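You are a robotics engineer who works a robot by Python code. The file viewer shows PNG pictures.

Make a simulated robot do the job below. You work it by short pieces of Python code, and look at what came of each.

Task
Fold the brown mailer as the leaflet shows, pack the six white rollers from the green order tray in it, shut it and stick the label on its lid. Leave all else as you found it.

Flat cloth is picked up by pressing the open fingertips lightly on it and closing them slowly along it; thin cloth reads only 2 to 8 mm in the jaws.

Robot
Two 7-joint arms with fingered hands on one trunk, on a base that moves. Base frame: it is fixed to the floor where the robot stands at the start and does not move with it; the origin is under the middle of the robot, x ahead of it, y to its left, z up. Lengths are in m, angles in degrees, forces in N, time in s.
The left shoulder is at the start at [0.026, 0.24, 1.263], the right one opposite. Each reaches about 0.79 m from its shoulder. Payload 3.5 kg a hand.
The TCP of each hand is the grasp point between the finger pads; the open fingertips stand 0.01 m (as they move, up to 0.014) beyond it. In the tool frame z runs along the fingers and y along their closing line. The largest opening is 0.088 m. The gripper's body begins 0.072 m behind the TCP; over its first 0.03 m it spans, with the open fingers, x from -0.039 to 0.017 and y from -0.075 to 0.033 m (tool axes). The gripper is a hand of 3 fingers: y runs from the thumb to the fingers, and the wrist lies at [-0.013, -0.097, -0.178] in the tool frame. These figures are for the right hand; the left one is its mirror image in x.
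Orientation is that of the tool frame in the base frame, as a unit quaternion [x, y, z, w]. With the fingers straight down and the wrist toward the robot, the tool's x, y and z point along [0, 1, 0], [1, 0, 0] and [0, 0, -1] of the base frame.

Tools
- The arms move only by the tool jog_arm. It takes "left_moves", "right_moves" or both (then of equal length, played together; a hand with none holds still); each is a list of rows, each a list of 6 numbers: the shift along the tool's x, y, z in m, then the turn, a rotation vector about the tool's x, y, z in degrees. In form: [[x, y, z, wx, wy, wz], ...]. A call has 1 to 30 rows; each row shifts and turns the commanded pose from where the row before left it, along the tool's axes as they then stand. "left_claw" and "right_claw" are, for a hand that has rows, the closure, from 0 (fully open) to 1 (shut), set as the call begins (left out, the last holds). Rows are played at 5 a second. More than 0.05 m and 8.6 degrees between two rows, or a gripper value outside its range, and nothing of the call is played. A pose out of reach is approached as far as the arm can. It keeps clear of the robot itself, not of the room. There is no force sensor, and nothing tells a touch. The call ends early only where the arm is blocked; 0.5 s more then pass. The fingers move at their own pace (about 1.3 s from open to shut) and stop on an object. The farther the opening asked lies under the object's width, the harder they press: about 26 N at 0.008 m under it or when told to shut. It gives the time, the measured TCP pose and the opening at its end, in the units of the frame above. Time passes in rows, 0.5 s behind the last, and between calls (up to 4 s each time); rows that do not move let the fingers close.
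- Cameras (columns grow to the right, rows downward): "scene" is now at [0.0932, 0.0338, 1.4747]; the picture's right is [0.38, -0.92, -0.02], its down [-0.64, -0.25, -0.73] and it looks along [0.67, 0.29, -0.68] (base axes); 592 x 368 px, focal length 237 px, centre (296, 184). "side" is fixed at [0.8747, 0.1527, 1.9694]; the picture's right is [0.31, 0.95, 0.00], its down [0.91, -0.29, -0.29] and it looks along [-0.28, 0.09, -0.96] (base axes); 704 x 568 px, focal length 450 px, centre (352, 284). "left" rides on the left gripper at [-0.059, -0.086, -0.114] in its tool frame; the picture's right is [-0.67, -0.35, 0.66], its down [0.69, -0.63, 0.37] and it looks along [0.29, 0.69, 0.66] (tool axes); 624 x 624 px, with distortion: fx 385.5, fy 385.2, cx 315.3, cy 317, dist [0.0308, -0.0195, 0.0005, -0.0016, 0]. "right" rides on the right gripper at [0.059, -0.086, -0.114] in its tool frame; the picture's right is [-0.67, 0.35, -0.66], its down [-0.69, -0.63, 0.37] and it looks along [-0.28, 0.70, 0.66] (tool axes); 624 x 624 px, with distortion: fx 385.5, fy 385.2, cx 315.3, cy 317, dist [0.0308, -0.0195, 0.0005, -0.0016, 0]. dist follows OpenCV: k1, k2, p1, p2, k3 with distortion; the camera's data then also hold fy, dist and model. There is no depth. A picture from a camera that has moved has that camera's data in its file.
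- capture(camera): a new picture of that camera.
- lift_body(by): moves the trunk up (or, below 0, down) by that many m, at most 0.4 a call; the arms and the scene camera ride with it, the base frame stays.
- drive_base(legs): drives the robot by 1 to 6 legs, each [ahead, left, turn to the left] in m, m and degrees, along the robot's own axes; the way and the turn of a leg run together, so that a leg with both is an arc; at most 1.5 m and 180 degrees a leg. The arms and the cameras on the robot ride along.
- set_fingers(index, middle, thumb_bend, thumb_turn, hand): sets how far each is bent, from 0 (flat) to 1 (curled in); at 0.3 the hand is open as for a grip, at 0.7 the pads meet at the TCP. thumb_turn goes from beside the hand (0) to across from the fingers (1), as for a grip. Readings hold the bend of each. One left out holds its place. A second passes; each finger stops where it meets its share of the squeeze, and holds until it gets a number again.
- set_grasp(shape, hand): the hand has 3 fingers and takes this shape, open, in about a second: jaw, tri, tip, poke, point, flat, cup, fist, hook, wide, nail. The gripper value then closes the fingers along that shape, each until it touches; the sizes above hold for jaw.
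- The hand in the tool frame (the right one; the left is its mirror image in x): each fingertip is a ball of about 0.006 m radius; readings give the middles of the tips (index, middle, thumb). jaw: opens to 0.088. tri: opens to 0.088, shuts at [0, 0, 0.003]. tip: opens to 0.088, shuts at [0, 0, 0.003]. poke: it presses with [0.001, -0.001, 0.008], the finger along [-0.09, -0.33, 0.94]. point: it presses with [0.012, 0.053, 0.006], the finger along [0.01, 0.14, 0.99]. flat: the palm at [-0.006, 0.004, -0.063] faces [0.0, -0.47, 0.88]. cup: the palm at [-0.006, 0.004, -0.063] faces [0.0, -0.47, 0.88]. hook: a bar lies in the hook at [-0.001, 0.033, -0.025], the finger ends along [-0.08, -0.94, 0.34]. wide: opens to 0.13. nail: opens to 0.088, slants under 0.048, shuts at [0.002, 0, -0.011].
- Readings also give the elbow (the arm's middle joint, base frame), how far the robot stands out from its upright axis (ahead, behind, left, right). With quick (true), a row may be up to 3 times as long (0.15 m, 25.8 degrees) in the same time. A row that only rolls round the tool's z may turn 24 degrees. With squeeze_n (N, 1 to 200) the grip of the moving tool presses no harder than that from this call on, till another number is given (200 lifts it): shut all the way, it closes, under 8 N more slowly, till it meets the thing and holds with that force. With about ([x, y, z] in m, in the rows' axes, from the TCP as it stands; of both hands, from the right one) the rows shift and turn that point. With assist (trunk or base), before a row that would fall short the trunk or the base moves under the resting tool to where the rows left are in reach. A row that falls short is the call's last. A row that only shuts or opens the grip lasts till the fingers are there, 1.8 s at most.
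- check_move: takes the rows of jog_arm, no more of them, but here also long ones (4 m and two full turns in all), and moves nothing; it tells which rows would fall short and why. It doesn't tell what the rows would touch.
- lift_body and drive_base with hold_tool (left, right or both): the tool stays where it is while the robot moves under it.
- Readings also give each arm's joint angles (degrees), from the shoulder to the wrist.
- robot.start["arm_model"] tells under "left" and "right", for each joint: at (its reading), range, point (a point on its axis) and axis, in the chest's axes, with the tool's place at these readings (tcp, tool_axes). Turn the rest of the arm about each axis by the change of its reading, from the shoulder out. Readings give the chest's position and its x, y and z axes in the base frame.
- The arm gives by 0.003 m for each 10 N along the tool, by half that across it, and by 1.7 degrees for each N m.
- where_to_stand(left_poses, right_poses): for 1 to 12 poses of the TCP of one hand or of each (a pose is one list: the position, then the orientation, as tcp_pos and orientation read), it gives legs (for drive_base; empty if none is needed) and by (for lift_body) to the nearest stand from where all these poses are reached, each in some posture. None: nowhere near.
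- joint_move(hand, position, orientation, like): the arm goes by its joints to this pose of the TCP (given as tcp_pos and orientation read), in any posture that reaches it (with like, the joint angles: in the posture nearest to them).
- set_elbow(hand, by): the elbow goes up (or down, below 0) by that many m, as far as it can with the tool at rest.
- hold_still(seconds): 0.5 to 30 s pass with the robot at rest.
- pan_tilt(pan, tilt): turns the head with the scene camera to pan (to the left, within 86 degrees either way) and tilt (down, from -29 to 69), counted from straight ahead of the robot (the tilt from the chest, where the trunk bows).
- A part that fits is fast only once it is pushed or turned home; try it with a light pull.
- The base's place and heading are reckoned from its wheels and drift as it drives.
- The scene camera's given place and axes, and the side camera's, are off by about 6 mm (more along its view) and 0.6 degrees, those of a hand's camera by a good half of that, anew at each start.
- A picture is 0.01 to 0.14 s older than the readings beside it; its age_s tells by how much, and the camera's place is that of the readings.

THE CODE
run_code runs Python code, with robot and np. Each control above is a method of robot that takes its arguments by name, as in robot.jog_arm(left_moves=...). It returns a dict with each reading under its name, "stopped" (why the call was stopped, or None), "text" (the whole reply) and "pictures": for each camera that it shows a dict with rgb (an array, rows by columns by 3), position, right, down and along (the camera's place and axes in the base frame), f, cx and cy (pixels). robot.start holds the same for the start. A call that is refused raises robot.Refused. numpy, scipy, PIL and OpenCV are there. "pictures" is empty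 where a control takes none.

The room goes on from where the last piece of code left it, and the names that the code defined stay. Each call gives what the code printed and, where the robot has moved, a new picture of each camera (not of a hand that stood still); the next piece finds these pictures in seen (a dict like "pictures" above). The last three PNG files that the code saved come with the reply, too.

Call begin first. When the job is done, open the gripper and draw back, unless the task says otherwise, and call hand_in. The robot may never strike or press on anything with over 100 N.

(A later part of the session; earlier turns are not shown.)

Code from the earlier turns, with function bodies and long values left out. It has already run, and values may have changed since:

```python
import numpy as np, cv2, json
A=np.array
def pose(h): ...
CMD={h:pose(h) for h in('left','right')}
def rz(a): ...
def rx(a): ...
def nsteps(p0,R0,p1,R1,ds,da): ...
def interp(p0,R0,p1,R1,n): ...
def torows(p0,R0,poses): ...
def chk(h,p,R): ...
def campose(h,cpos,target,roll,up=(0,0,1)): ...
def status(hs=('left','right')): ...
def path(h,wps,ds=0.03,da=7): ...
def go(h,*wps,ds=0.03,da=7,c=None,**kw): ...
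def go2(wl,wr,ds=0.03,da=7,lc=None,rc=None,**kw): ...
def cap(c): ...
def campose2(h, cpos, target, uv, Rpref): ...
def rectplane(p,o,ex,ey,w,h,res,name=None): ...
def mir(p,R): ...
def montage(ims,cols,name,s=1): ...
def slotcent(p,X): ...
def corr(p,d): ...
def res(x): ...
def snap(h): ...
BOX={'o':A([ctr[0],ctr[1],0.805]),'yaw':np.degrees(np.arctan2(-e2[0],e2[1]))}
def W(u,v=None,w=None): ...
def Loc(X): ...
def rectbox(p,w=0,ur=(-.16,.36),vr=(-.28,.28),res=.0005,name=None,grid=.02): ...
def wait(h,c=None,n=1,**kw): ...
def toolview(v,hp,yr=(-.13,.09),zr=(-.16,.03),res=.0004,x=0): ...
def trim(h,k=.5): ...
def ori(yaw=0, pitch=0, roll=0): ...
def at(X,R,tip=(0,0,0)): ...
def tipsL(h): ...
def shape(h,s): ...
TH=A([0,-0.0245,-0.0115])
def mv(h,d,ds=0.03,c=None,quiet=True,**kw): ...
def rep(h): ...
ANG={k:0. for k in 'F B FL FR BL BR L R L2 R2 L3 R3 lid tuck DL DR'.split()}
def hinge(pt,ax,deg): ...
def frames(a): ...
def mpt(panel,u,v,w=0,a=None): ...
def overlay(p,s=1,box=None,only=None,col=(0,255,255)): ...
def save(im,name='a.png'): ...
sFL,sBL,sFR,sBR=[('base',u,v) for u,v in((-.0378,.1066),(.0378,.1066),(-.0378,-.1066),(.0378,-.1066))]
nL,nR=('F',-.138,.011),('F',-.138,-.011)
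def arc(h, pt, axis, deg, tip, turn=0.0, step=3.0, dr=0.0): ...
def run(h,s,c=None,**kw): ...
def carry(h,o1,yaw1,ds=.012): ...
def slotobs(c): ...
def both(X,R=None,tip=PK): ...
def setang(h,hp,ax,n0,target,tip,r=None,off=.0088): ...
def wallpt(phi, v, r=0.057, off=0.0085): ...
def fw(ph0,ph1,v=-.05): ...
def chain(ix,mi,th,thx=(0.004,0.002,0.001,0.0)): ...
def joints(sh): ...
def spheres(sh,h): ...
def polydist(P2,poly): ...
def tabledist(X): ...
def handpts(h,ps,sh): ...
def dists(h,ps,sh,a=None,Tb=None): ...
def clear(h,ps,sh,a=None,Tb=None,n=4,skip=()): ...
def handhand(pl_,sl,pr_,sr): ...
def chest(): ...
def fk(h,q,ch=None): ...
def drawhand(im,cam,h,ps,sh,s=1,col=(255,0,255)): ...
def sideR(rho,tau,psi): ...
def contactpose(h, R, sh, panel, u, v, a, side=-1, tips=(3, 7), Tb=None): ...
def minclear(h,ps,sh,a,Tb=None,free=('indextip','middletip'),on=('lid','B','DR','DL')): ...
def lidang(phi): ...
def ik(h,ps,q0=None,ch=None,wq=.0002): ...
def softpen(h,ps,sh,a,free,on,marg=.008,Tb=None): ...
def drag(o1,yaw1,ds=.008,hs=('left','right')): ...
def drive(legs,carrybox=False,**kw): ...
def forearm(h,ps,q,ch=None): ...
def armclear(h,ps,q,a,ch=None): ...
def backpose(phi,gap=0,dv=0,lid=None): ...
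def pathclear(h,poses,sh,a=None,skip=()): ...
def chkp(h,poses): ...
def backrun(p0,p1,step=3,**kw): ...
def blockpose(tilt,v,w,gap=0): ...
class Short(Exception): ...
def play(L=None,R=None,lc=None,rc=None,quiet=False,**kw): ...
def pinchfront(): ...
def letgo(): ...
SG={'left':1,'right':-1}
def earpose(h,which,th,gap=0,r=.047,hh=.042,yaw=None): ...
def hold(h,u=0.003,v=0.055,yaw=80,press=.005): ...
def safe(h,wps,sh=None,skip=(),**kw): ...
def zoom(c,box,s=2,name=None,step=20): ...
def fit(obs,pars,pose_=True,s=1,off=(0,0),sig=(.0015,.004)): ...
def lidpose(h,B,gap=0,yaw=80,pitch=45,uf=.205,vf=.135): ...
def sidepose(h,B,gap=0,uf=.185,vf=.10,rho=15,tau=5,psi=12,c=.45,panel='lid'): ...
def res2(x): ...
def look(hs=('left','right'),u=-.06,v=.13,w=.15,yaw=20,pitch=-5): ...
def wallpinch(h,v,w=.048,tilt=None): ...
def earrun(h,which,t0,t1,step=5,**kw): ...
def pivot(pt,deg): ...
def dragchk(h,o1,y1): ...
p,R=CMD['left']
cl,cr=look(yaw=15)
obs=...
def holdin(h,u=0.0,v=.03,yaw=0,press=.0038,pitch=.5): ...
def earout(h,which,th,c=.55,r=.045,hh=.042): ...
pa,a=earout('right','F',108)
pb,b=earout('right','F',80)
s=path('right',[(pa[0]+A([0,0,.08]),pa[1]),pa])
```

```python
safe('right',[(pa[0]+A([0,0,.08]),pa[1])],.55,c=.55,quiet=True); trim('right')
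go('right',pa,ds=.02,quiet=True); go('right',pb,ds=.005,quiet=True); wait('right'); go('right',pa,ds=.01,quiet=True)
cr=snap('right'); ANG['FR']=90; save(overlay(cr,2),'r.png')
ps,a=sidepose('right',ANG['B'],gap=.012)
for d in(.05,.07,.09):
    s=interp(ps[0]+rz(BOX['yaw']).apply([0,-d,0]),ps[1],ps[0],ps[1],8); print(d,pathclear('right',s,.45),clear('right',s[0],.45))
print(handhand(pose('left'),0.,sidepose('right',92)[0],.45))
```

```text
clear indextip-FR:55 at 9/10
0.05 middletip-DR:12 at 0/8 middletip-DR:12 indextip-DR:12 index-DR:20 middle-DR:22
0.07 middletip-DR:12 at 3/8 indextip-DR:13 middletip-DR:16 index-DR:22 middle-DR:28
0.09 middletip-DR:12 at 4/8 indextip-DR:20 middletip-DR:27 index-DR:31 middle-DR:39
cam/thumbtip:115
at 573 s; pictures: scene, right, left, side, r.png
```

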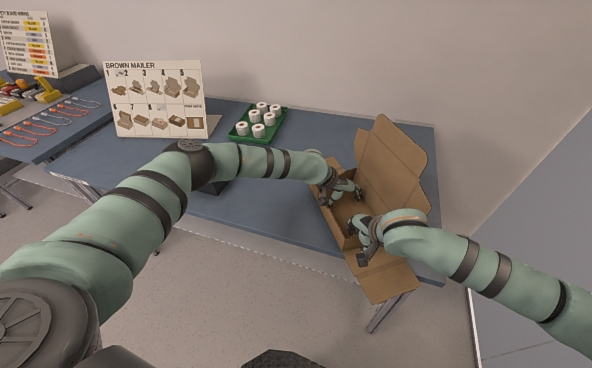

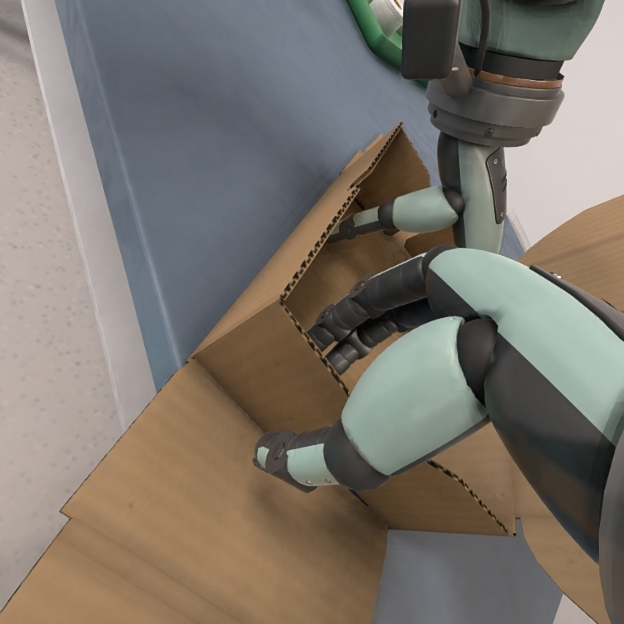

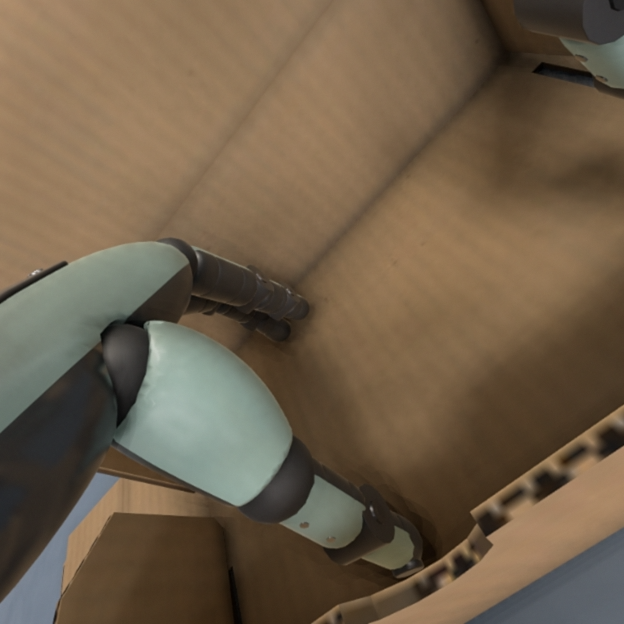

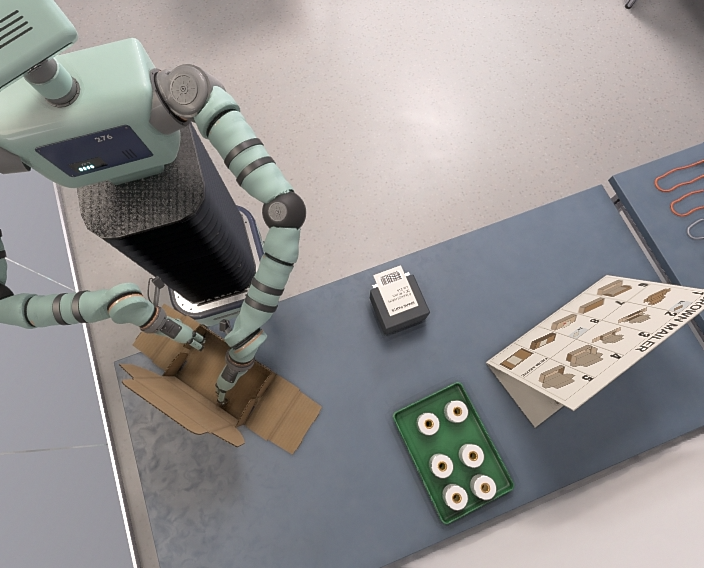

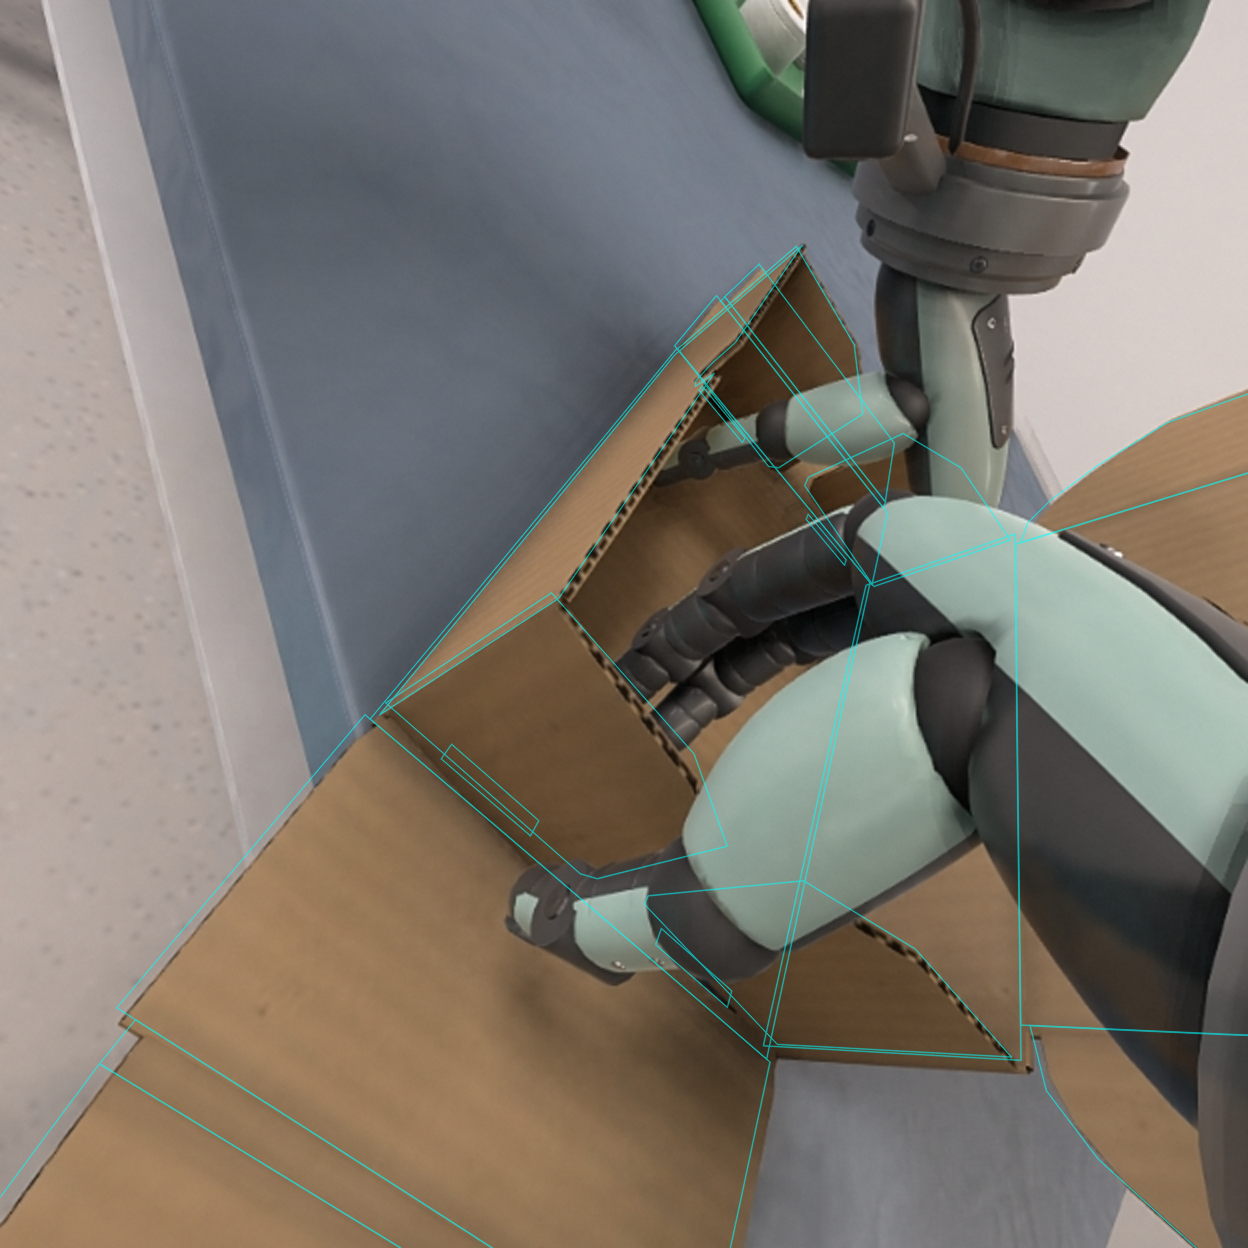

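```python
ANG['FR']=87
mv('right',[0,0,.07]); mv('right',[0,-.09,.02]); trim('right')
out=(ps[0]+rz(BOX['yaw']).apply([0,-.085,0]),ps[1])
mid=(out[0]+rz(BOX['yaw']).apply([-.04,-.04,0]),ps[1])
safe('right',[mid,out],.45,c=.45,quiet=True); trim('right')
safe('right',[ps],.45,ds=.02,quiet=True)
run('right',[sidepose('right',B)[0] for B in(82,84,86,88,90,92,93,93,93)],quiet=True); rep('right')
c1=snap('left')
run('right',[sidepose('right',B)[0] for B in(92,91,90,89,88,87,86,84,82)],quiet=True)
go('right',ps,out,quiet=True); trim('right')
ANG['B']=89; cl=snap('left'); cs=snap('side'); save(overlay(cl,2),'l.png')
```

```text
clear indextip-DR:25 at 19/20
clear middletip-lid:12 at 2/3
r cmd [  47.7 -108.4  123.4] err [1.6 0.1 1.2] tips [[78.7, -99.6, 121.5], [76.7, -100.4, 107.2], [19.7, -111.7, 132.4]] bend [0.48, 0.47, 0.49, 1.0]
at 592 s; pictures: scene, right, side, l.png
```

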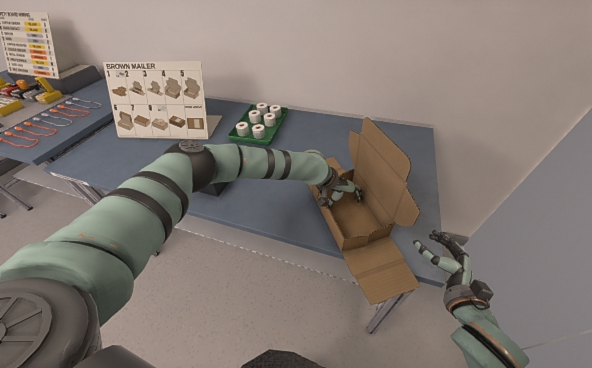

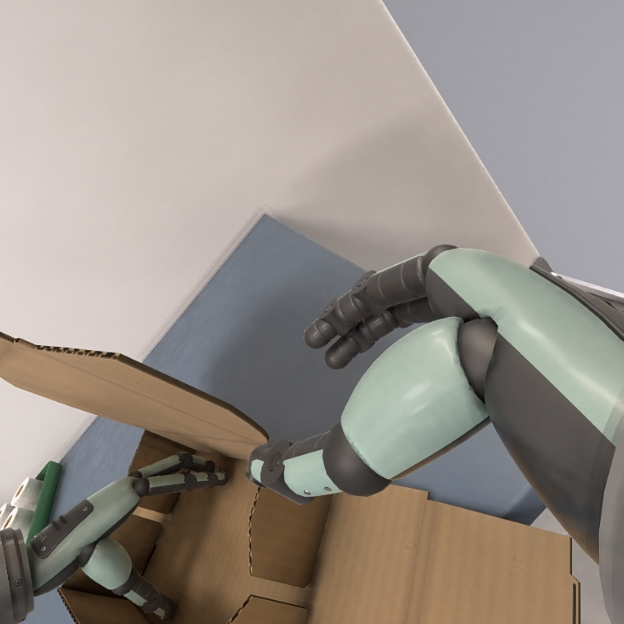

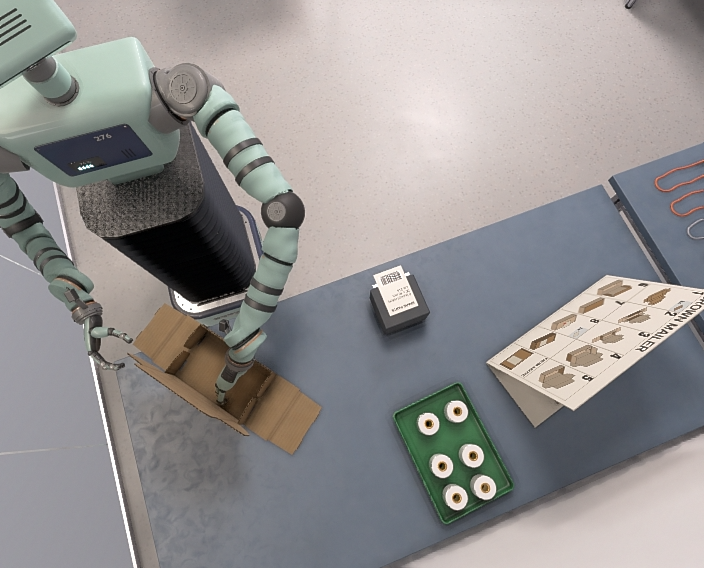

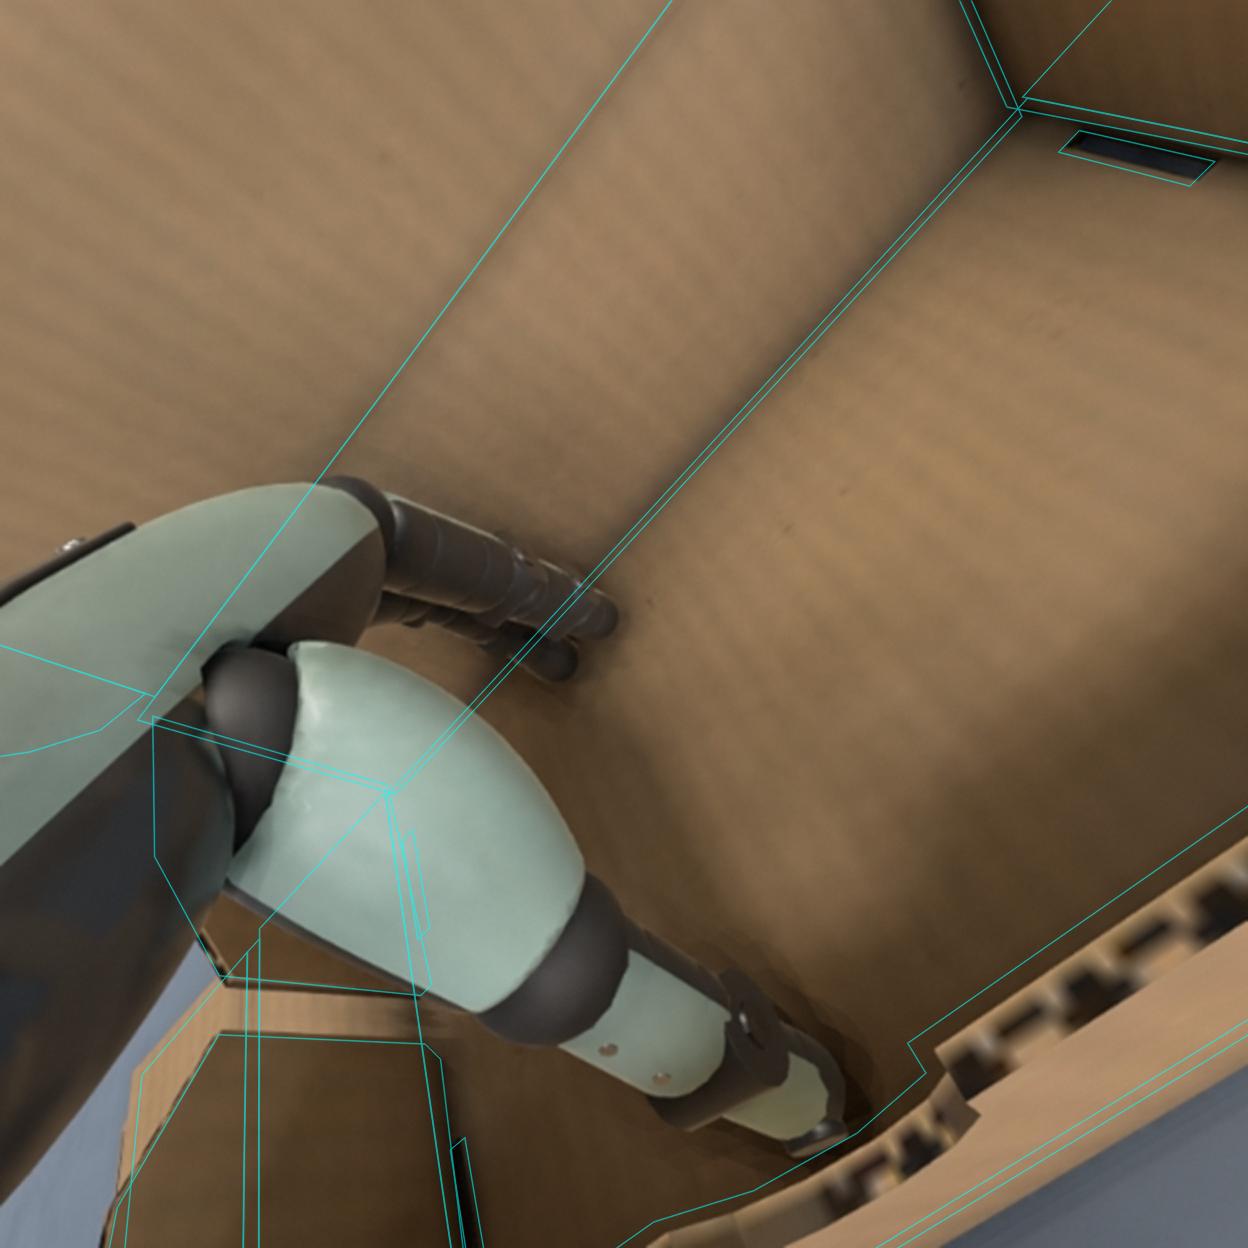

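```python
ANG['B']=90
def chain(h,R_,phi):
    n='L' if SG[h]>0 else 'R'; return dict(ANG,**{n:R_,n+'2':phi/2,n+'3':phi/2}),n
def liftpose(h,R_,phi,u=-.01,vv=.234,gap=0,pitch=42):
    a,n=chain(h,R_,phi); s=SG[h]
    return at(mpt(n+'3',u,s*vv,-.0085-gap,a),ori(-s*90,pitch),TH),a
def rollpose(h,R_,phi,u=0.,sf=.040,rt=.032,gt=0,gf=0,fix=None):
    a,n=chain(h,R_,phi); s=SG[h]
    Fp=mpt(n+'3',u,s*(.187+sf),-.0085-gf,a); Tp=mpt(n,u,s*(.113+rt),-.0085-gt,a)
    d=Fp-Tp; c=(.1-np.linalg.norm(d))/.087; pitch=np.degrees(np.arctan2(d[2],-s*d[1]))
    if fix: c,pitch=fix
    J=joints(max(c,0))*([-1,1,1] if s>0 else 1); tip=(J[3]+J[7])/2; tip[0]=0
    return at(Fp,ori(-s*90,pitch),tip),a,c,pitch
LIFT=[(0,0),(5,5),(10,10),(18,16),(26,20),(35,24),(45,26),(55,28),(65,30),(75,32),(83,34),(90,36),(90,44),(90,52)]
for st in LIFT[::2]:
    ps,a=liftpose('right',*st); print(st,(Loc(ps[0])*1000).round(0),clear('right',ps,'nail',a,n=4),handhand(pose('left'),0.,ps,'nail'))
print(chkp('right',[liftpose('right',*st)[0] for st in LIFT]))
for phi in range(40,181,20):
    ps,a,c,p=rollpose('right',90,phi,rt=np.interp(phi,[140,180],[.032,.026])); print(phi,round(c,2),round(p),(Loc(ps[0])*1000).round(0),clear('right',ps,c,a,n=6),handhand(pose('left'),0.,ps,c),clear('left',pose('left'),0.,a,n=1,skip=[(n,k) for n in set(spheres(0.,'left')[2]) for k in('base','table','F','B')]))
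print(chkp('right',[rollpose('right',90,phi)[0] for phi in range(40,181,10)]))
```

```text
(0, 0) [ -10. -208.   -1.] thumbtip-R3:-0 thumb-R3:2 thenar-R3:6 middle-R3:13 cam/index:172
(10, 10) [ -10. -207.   29.] thumbtip-R3:0 thumb-R3:7 thenar-R3:9 middle-R3:14 cam/index:162
(26, 20) [ -10. -191.   69.] thumbtip-R3:-0 middle-R3:10 thumb-R3:10 middletip-R3:11 cam/index:142
(45, 26) [ -10. -160.  102.] thumbtip-R3:0 middle-R3:4 middletip-R3:11 thumb-R3:11 cam/index:115
(65, 30) [ -10. -120.  122.] thumbtip-R3:0 middle-R3:4 thumb-R3:9 middletip-R3:15 cam/index:87
(83, 34) [-10. -79. 125.] thumbtip-R3:0 thumb-R3:6 middle-R3:9 middletip-R3:22 cam/index:66
(90, 44) [-10. -57. 119.] thumbtip-R3:0 thumb-R3:3 middle-R3:15 thumb-R2:21 wrist/index:54
every row is in reach
40 0.2 69 [   0. -108.   71.] middletip-R3:-0 indextip-R3:0 thumbtip-R:1 thumbtip-FR:2 thumbtip-BR:5 thumb-FR:8 cam/indextip:84 middle-lid:21
60 0.24 58 [  -0. -102.   66.] indextip-R3:-0 middletip-R3:0 thumbtip-R:1 thumbtip-FR:1 thumbtip-BR:5 thumb-FR:8 cam/indextip:79 middle-lid:21
80 0.3 48 [  0. -97.  60.] indextip-R3:-0 middletip-R3:0 thumbtip-R:1 thumbtip-FR:1 thumbtip-BR:4 thumb-FR:7 cam/index:77 middle-lid:21
100 0.39 37 [ -0. -95.  53.] indextip-R3:-0 middletip-R3:0 thumbtip-R:1 thumbtip-FR:1 thumbtip-BR:4 thumb-FR:7 palm/middle:76 middle-lid:21
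120 0.49 26 [ -0. -96.  46.] indextip-R3:-0 middletip-R3:0 thumbtip-R:1 thumbtip-FR:1 thumbtip-BR:4 thumb-FR:7 palm/middle:75 middle-lid:21
140 0.61 14 [  0. -98.  40.] indextip-R3:-0 middletip-R3:0 thumbtip-R:0 thumbtip-FR:1 thumbtip-BR:4 thumb-FR:6 palm/middle:74 middle-lid:21
160 0.75 7 [   0. -103.   33.] indextip-R3:-0 middletip-R3:0 thumbtip-R:0 thumbtip-FR:1 thumbtip-BR:4 thumb-FR:5 cam/index:78 middle-lid:21
180 0.9 3 [  -0. -109.   28.] indextip-R3:-0 middletip-R3:0 thumbtip-R:0 thumbtip-FR:1 thumbtip-BR:4 middletip-BR:4 cam/index:80 middle-lid:21
every row is in reach
at 595 s; pictures: scene, side
```

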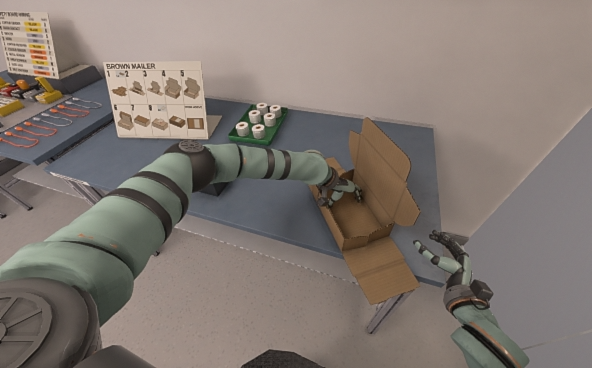

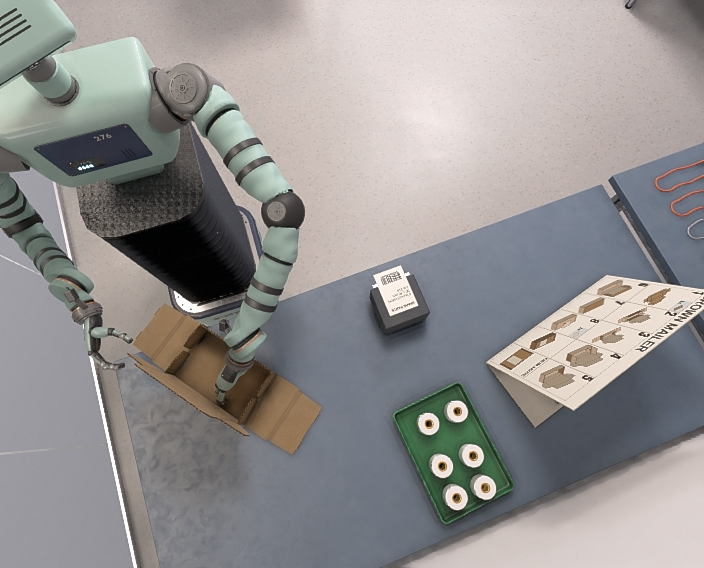

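```python
ps,a=liftpose('right',0,0,gap=.007,vv=.237)
B_=lambda d: rz(BOX['yaw']).apply(d)
o1=(ps[0]+B_([0,-.065,0]),ps[1]); o2=(o1[0]+A([0,0,.08]),ps[1])
mv('right',[-.02,-.05,0])
safe('right',[o2],.45,quiet=True); trim('right')
shape('right','nail'); wait('right',c=.6,n=3)
safe('right',[o1],'nail',quiet=True); trim('right'); rep('right')
safe('right',[ps],'nail',ds=.015,quiet=True); rep('right')
cr=snap('right'); save(overlay(cr,2),'r.png')
```

```text
clear thumbtip-R3:61 at 15/16
clear indextip-R3:14 at 2/3
r cmd [ -10.  -274.8   -7.6] err [-0.   1.3  0. ] tips [[-11.0, -262.3, 16.2], [-1.6, -302.6, 20.2], [-10.7, -298.8, -15.4]] bend [0.62, 0.93, 0.43, 1.0]
clear middle-R3:6 at 2/3
r cmd [ -10.  -211.1   -7.7] err [ 0.3 -1.8  0.6] tips [[-10.6, -201.6, 16.7], [-1.2, -241.9, 20.7], [-10.3, -238.1, -14.9]] bend [0.62, 0.93, 0.43, 1.0]
at 609 s; pictures: scene, right, side, r.png
```

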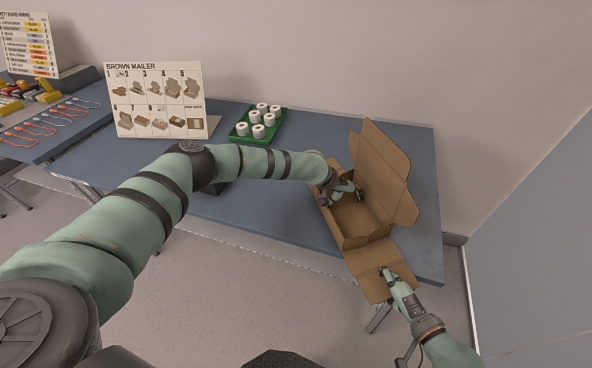

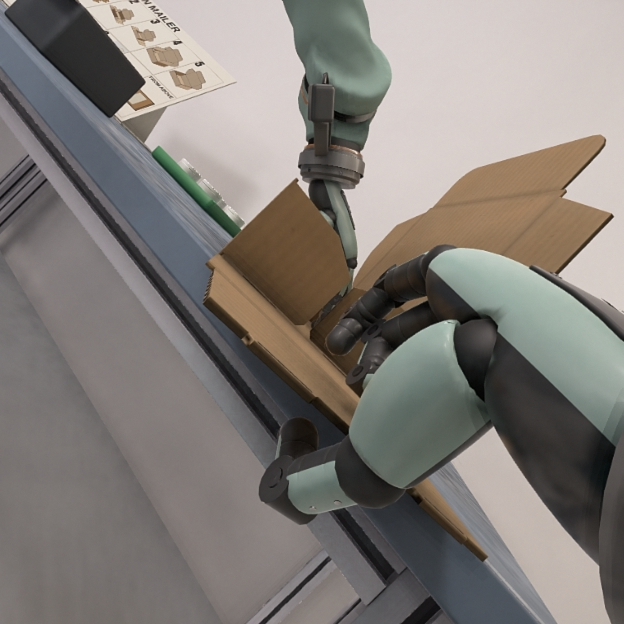

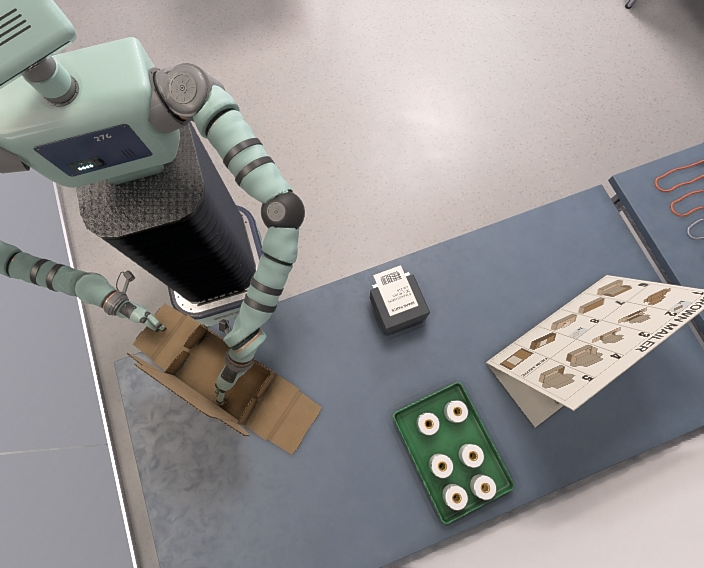

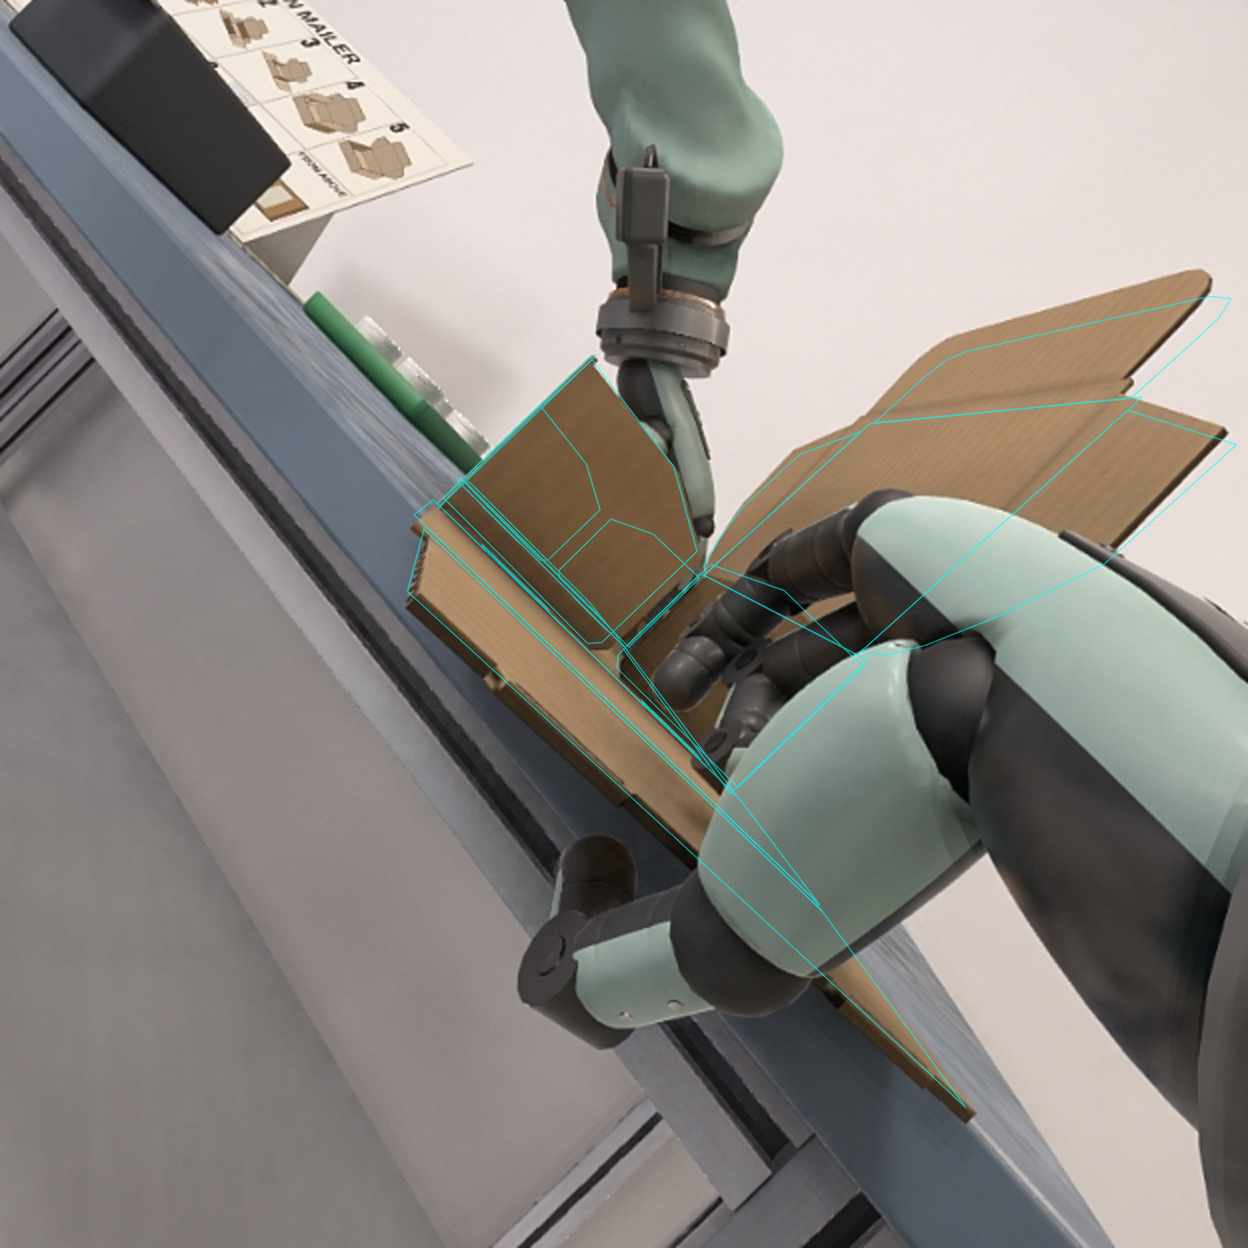

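```python
obs=[(cr,('DR',.25,-.16),(1221,428)),(cr,('lid',.277,-.102),(1129,380)),(cr,('tuck',.337,-.079),(1198,269)),(cr,('F',-.138,-.11),(595,358)),(cr,('R3',-.0655,-.252),(407,598)),(cr,('R3',.0655,-.252),(974,1112)),(cr,('R',-.0725,-.18),(413,524))]
o0=dict(o=BOX['o'].copy(),yaw=BOX['yaw'])
fit(obs,['lid'],s=2,pose_=False)
print(mpt('DR',.199,-.16)*1000,mpt('DR',.16,-.13)*1000)
```

```text
box [ 0.6598 -0.1232  0.8025] -49.82 {'lid': '1.5±0.3'} res [ 2.4 -0.5  0.5 -0.5 -2.3  0.8  0.2  0.4  0.4  0.6 -1.7  0.4  0.4 -1.8]
  cam [-0.3 -0.7  0.5] [ 0.13 -0.    0.31]
[  68.1853 -160.      126.746 ] [  69.2351 -130.       87.7601]
at 609 s; pictures: none, as the robot has not moved
```

```python
def lift(h,states,**kw):
    s=[liftpose(h,*st,**kw)[0] for st in states]; t=chkp(h,s)
    if not t.startswith('every'): print(t); raise Short()
    run(h,path(h,s,ds=.012),quiet=True); ANG.update(chain(h,*states[-1])[0]); rep(h)
lift('right',LIFT[:8],vv=.237)
cr=snap('right'); save(overlay(cr,2),'r.png')
```

```text
r cmd [ -10.  -141.4  116.8] err [-1.  -0.2  1.1] tips [[-11.9, -130.3, 141.7], [-2.5, -170.7, 145.7], [-11.9, -168.0, 111.1]] bend [0.62, 0.93, 0.42, 1.0]
at 615 s; pictures: scene, right, side, r.png
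```

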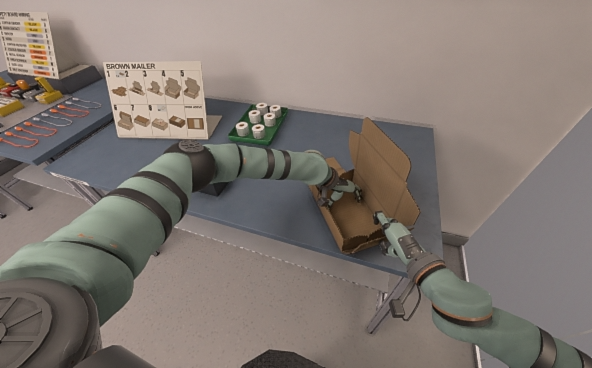

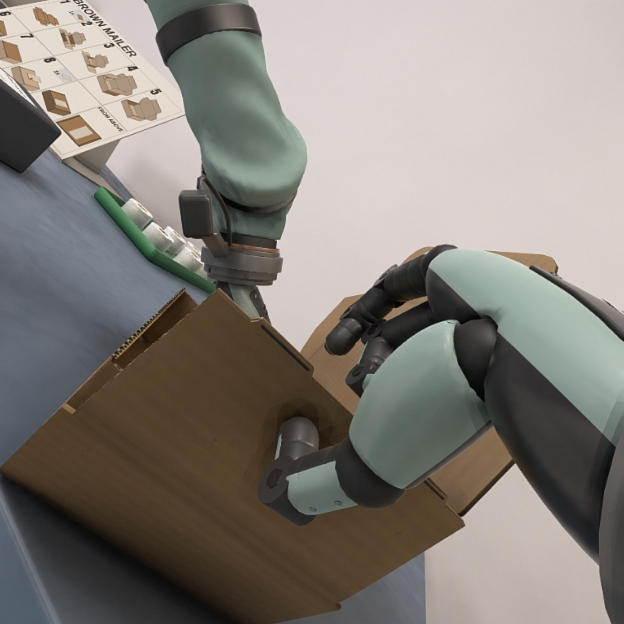

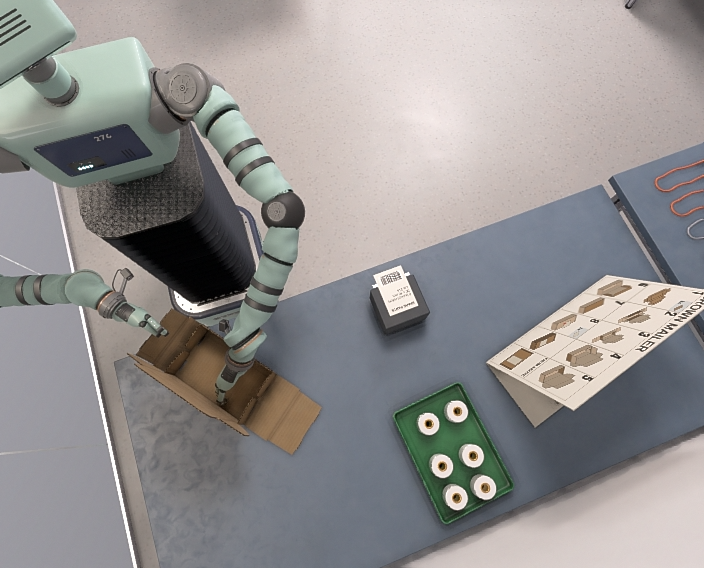

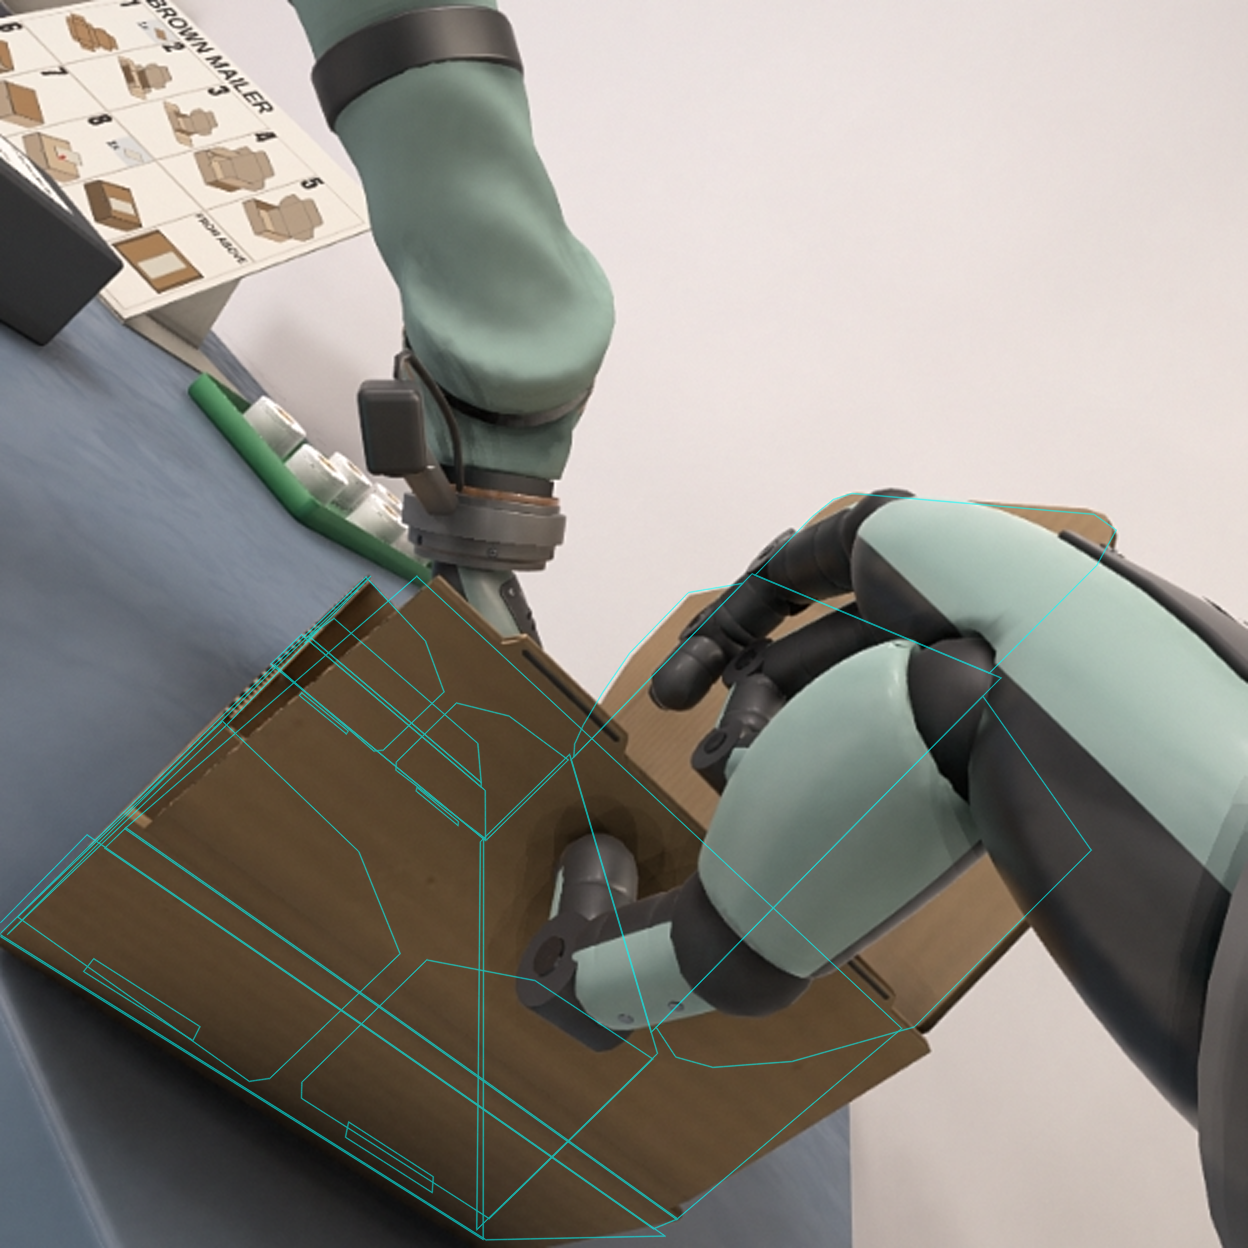

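```python
lift('right',LIFT[8:10],vv=.237)
c1=snap('right'); save(overlay(c1,1),'c1.png')
lift('right',LIFT[10:12],vv=.237)
cr=snap('right'); save(overlay(cr,2),'r.png'); cl=snap('left'); save(overlay(cl,1),'l.png')
```

```text
r cmd [-10.  -96.7 128.3] err [-1.5 -2.1  0.4] tips [[-12.4, -87.5, 152.5], [-3.0, -127.9, 156.5], [-13.5, -123.8, 120.3]] bend [0.62, 0.93, 0.43, 1.0]
r cmd [-10.  -61.5 125. ] err [-1.3 -1.3  1.7] tips [[-12.2, -51.4, 150.5], [-2.8, -91.8, 154.5], [-13.3, -88.3, 117.9]] bend [0.62, 0.93, 0.42, 1.0]
at 621 s; pictures: scene, right, side, c1.png, r.png, l.png
```

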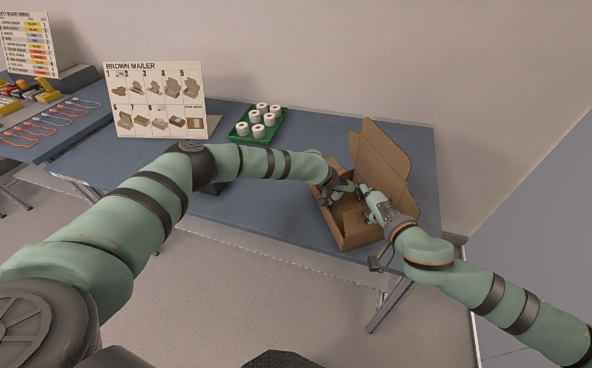

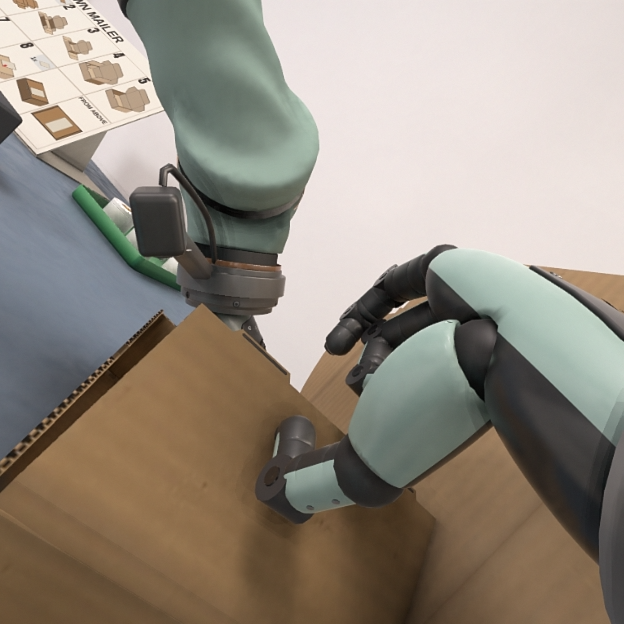

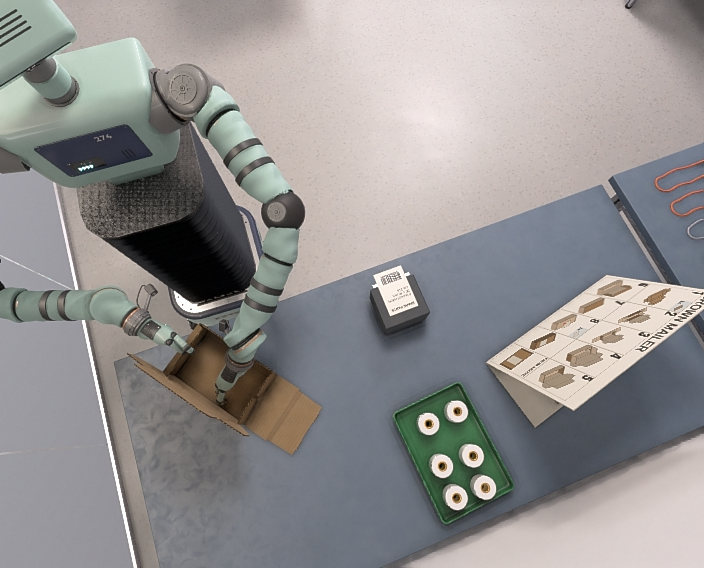

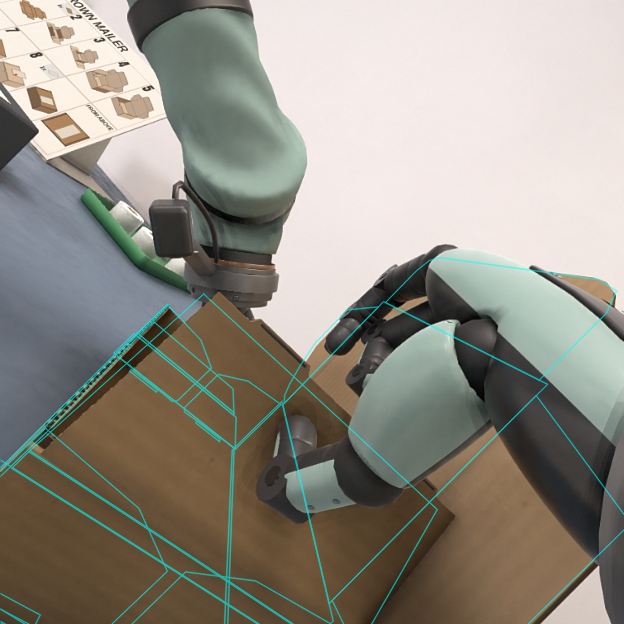

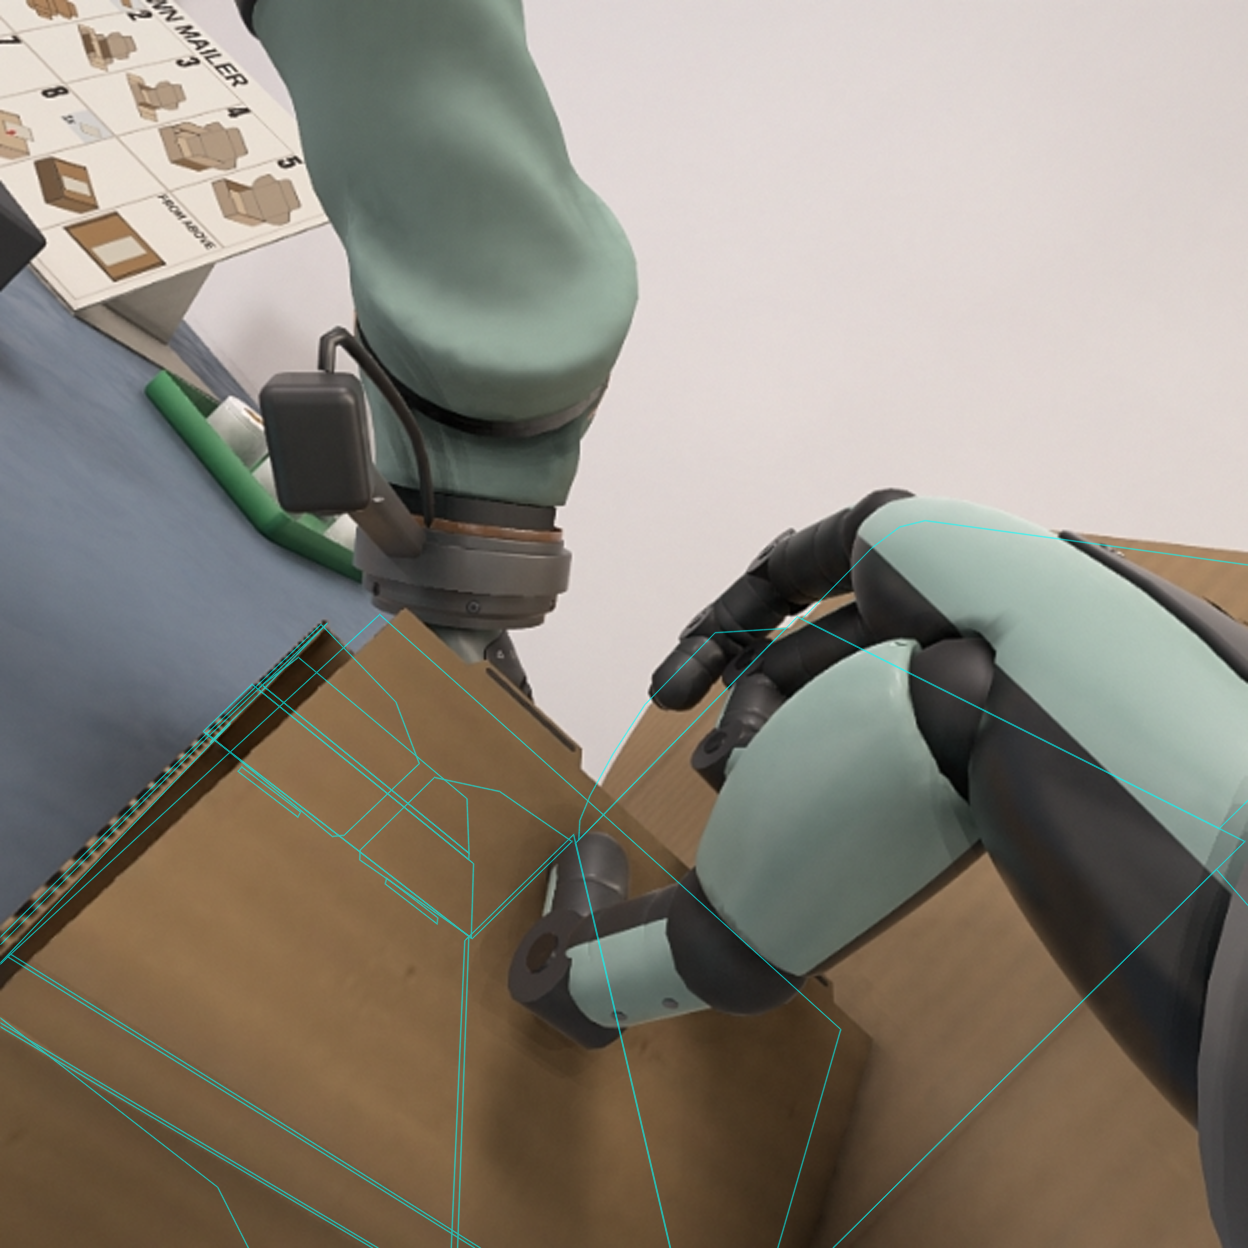

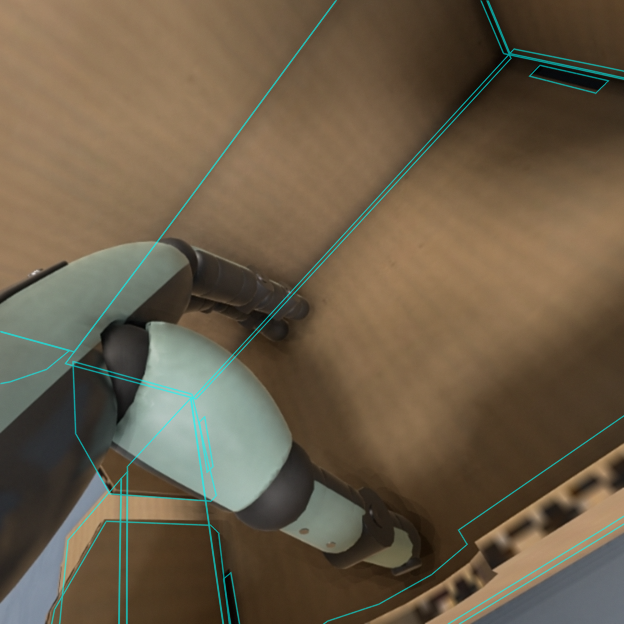

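```python
lift('right',[(90,44),(90,52),(90,52)],vv=.237)
lift('right',[(90,40),(85,34),(75,28),(65,22),(55,16),(48,10),(42,8)],vv=.237)
mv('right',[0,-.06,0]); trim('right')
shape('right','jaw')
ps,a,c,p=rollpose('right',90,40)
st0=(ps[0]+B_([0,-.15,.0]),ps[1])
ANG.update(chain('right',58,20)[0])
safe('right',[st0],.2,c=c,quiet=True); trim('right')
cr=snap('right'); save(overlay(cr,2),'r.png')
```

```text
r cmd [-10.  -49.1 116.5] err [-1.4 -0.6  1.6] tips [[-12.3, -38.4, 141.9], [-2.9, -78.8, 145.9], [-13.4, -75.2, 109.3]] bend [0.62, 0.93, 0.42, 1.0]
r cmd [ -10.  -179.5   90.1] err [-0.8 -2.4  2.6] tips [[-11.7, -170.6, 116.6], [-2.4, -211.0, 120.4], [-12.4, -207.9, 84.0]] bend [0.62, 0.93, 0.42, 1.0]
clear middletip-R3:45 at 0/4
at 632 s; pictures: scene, right, side, r.png
```

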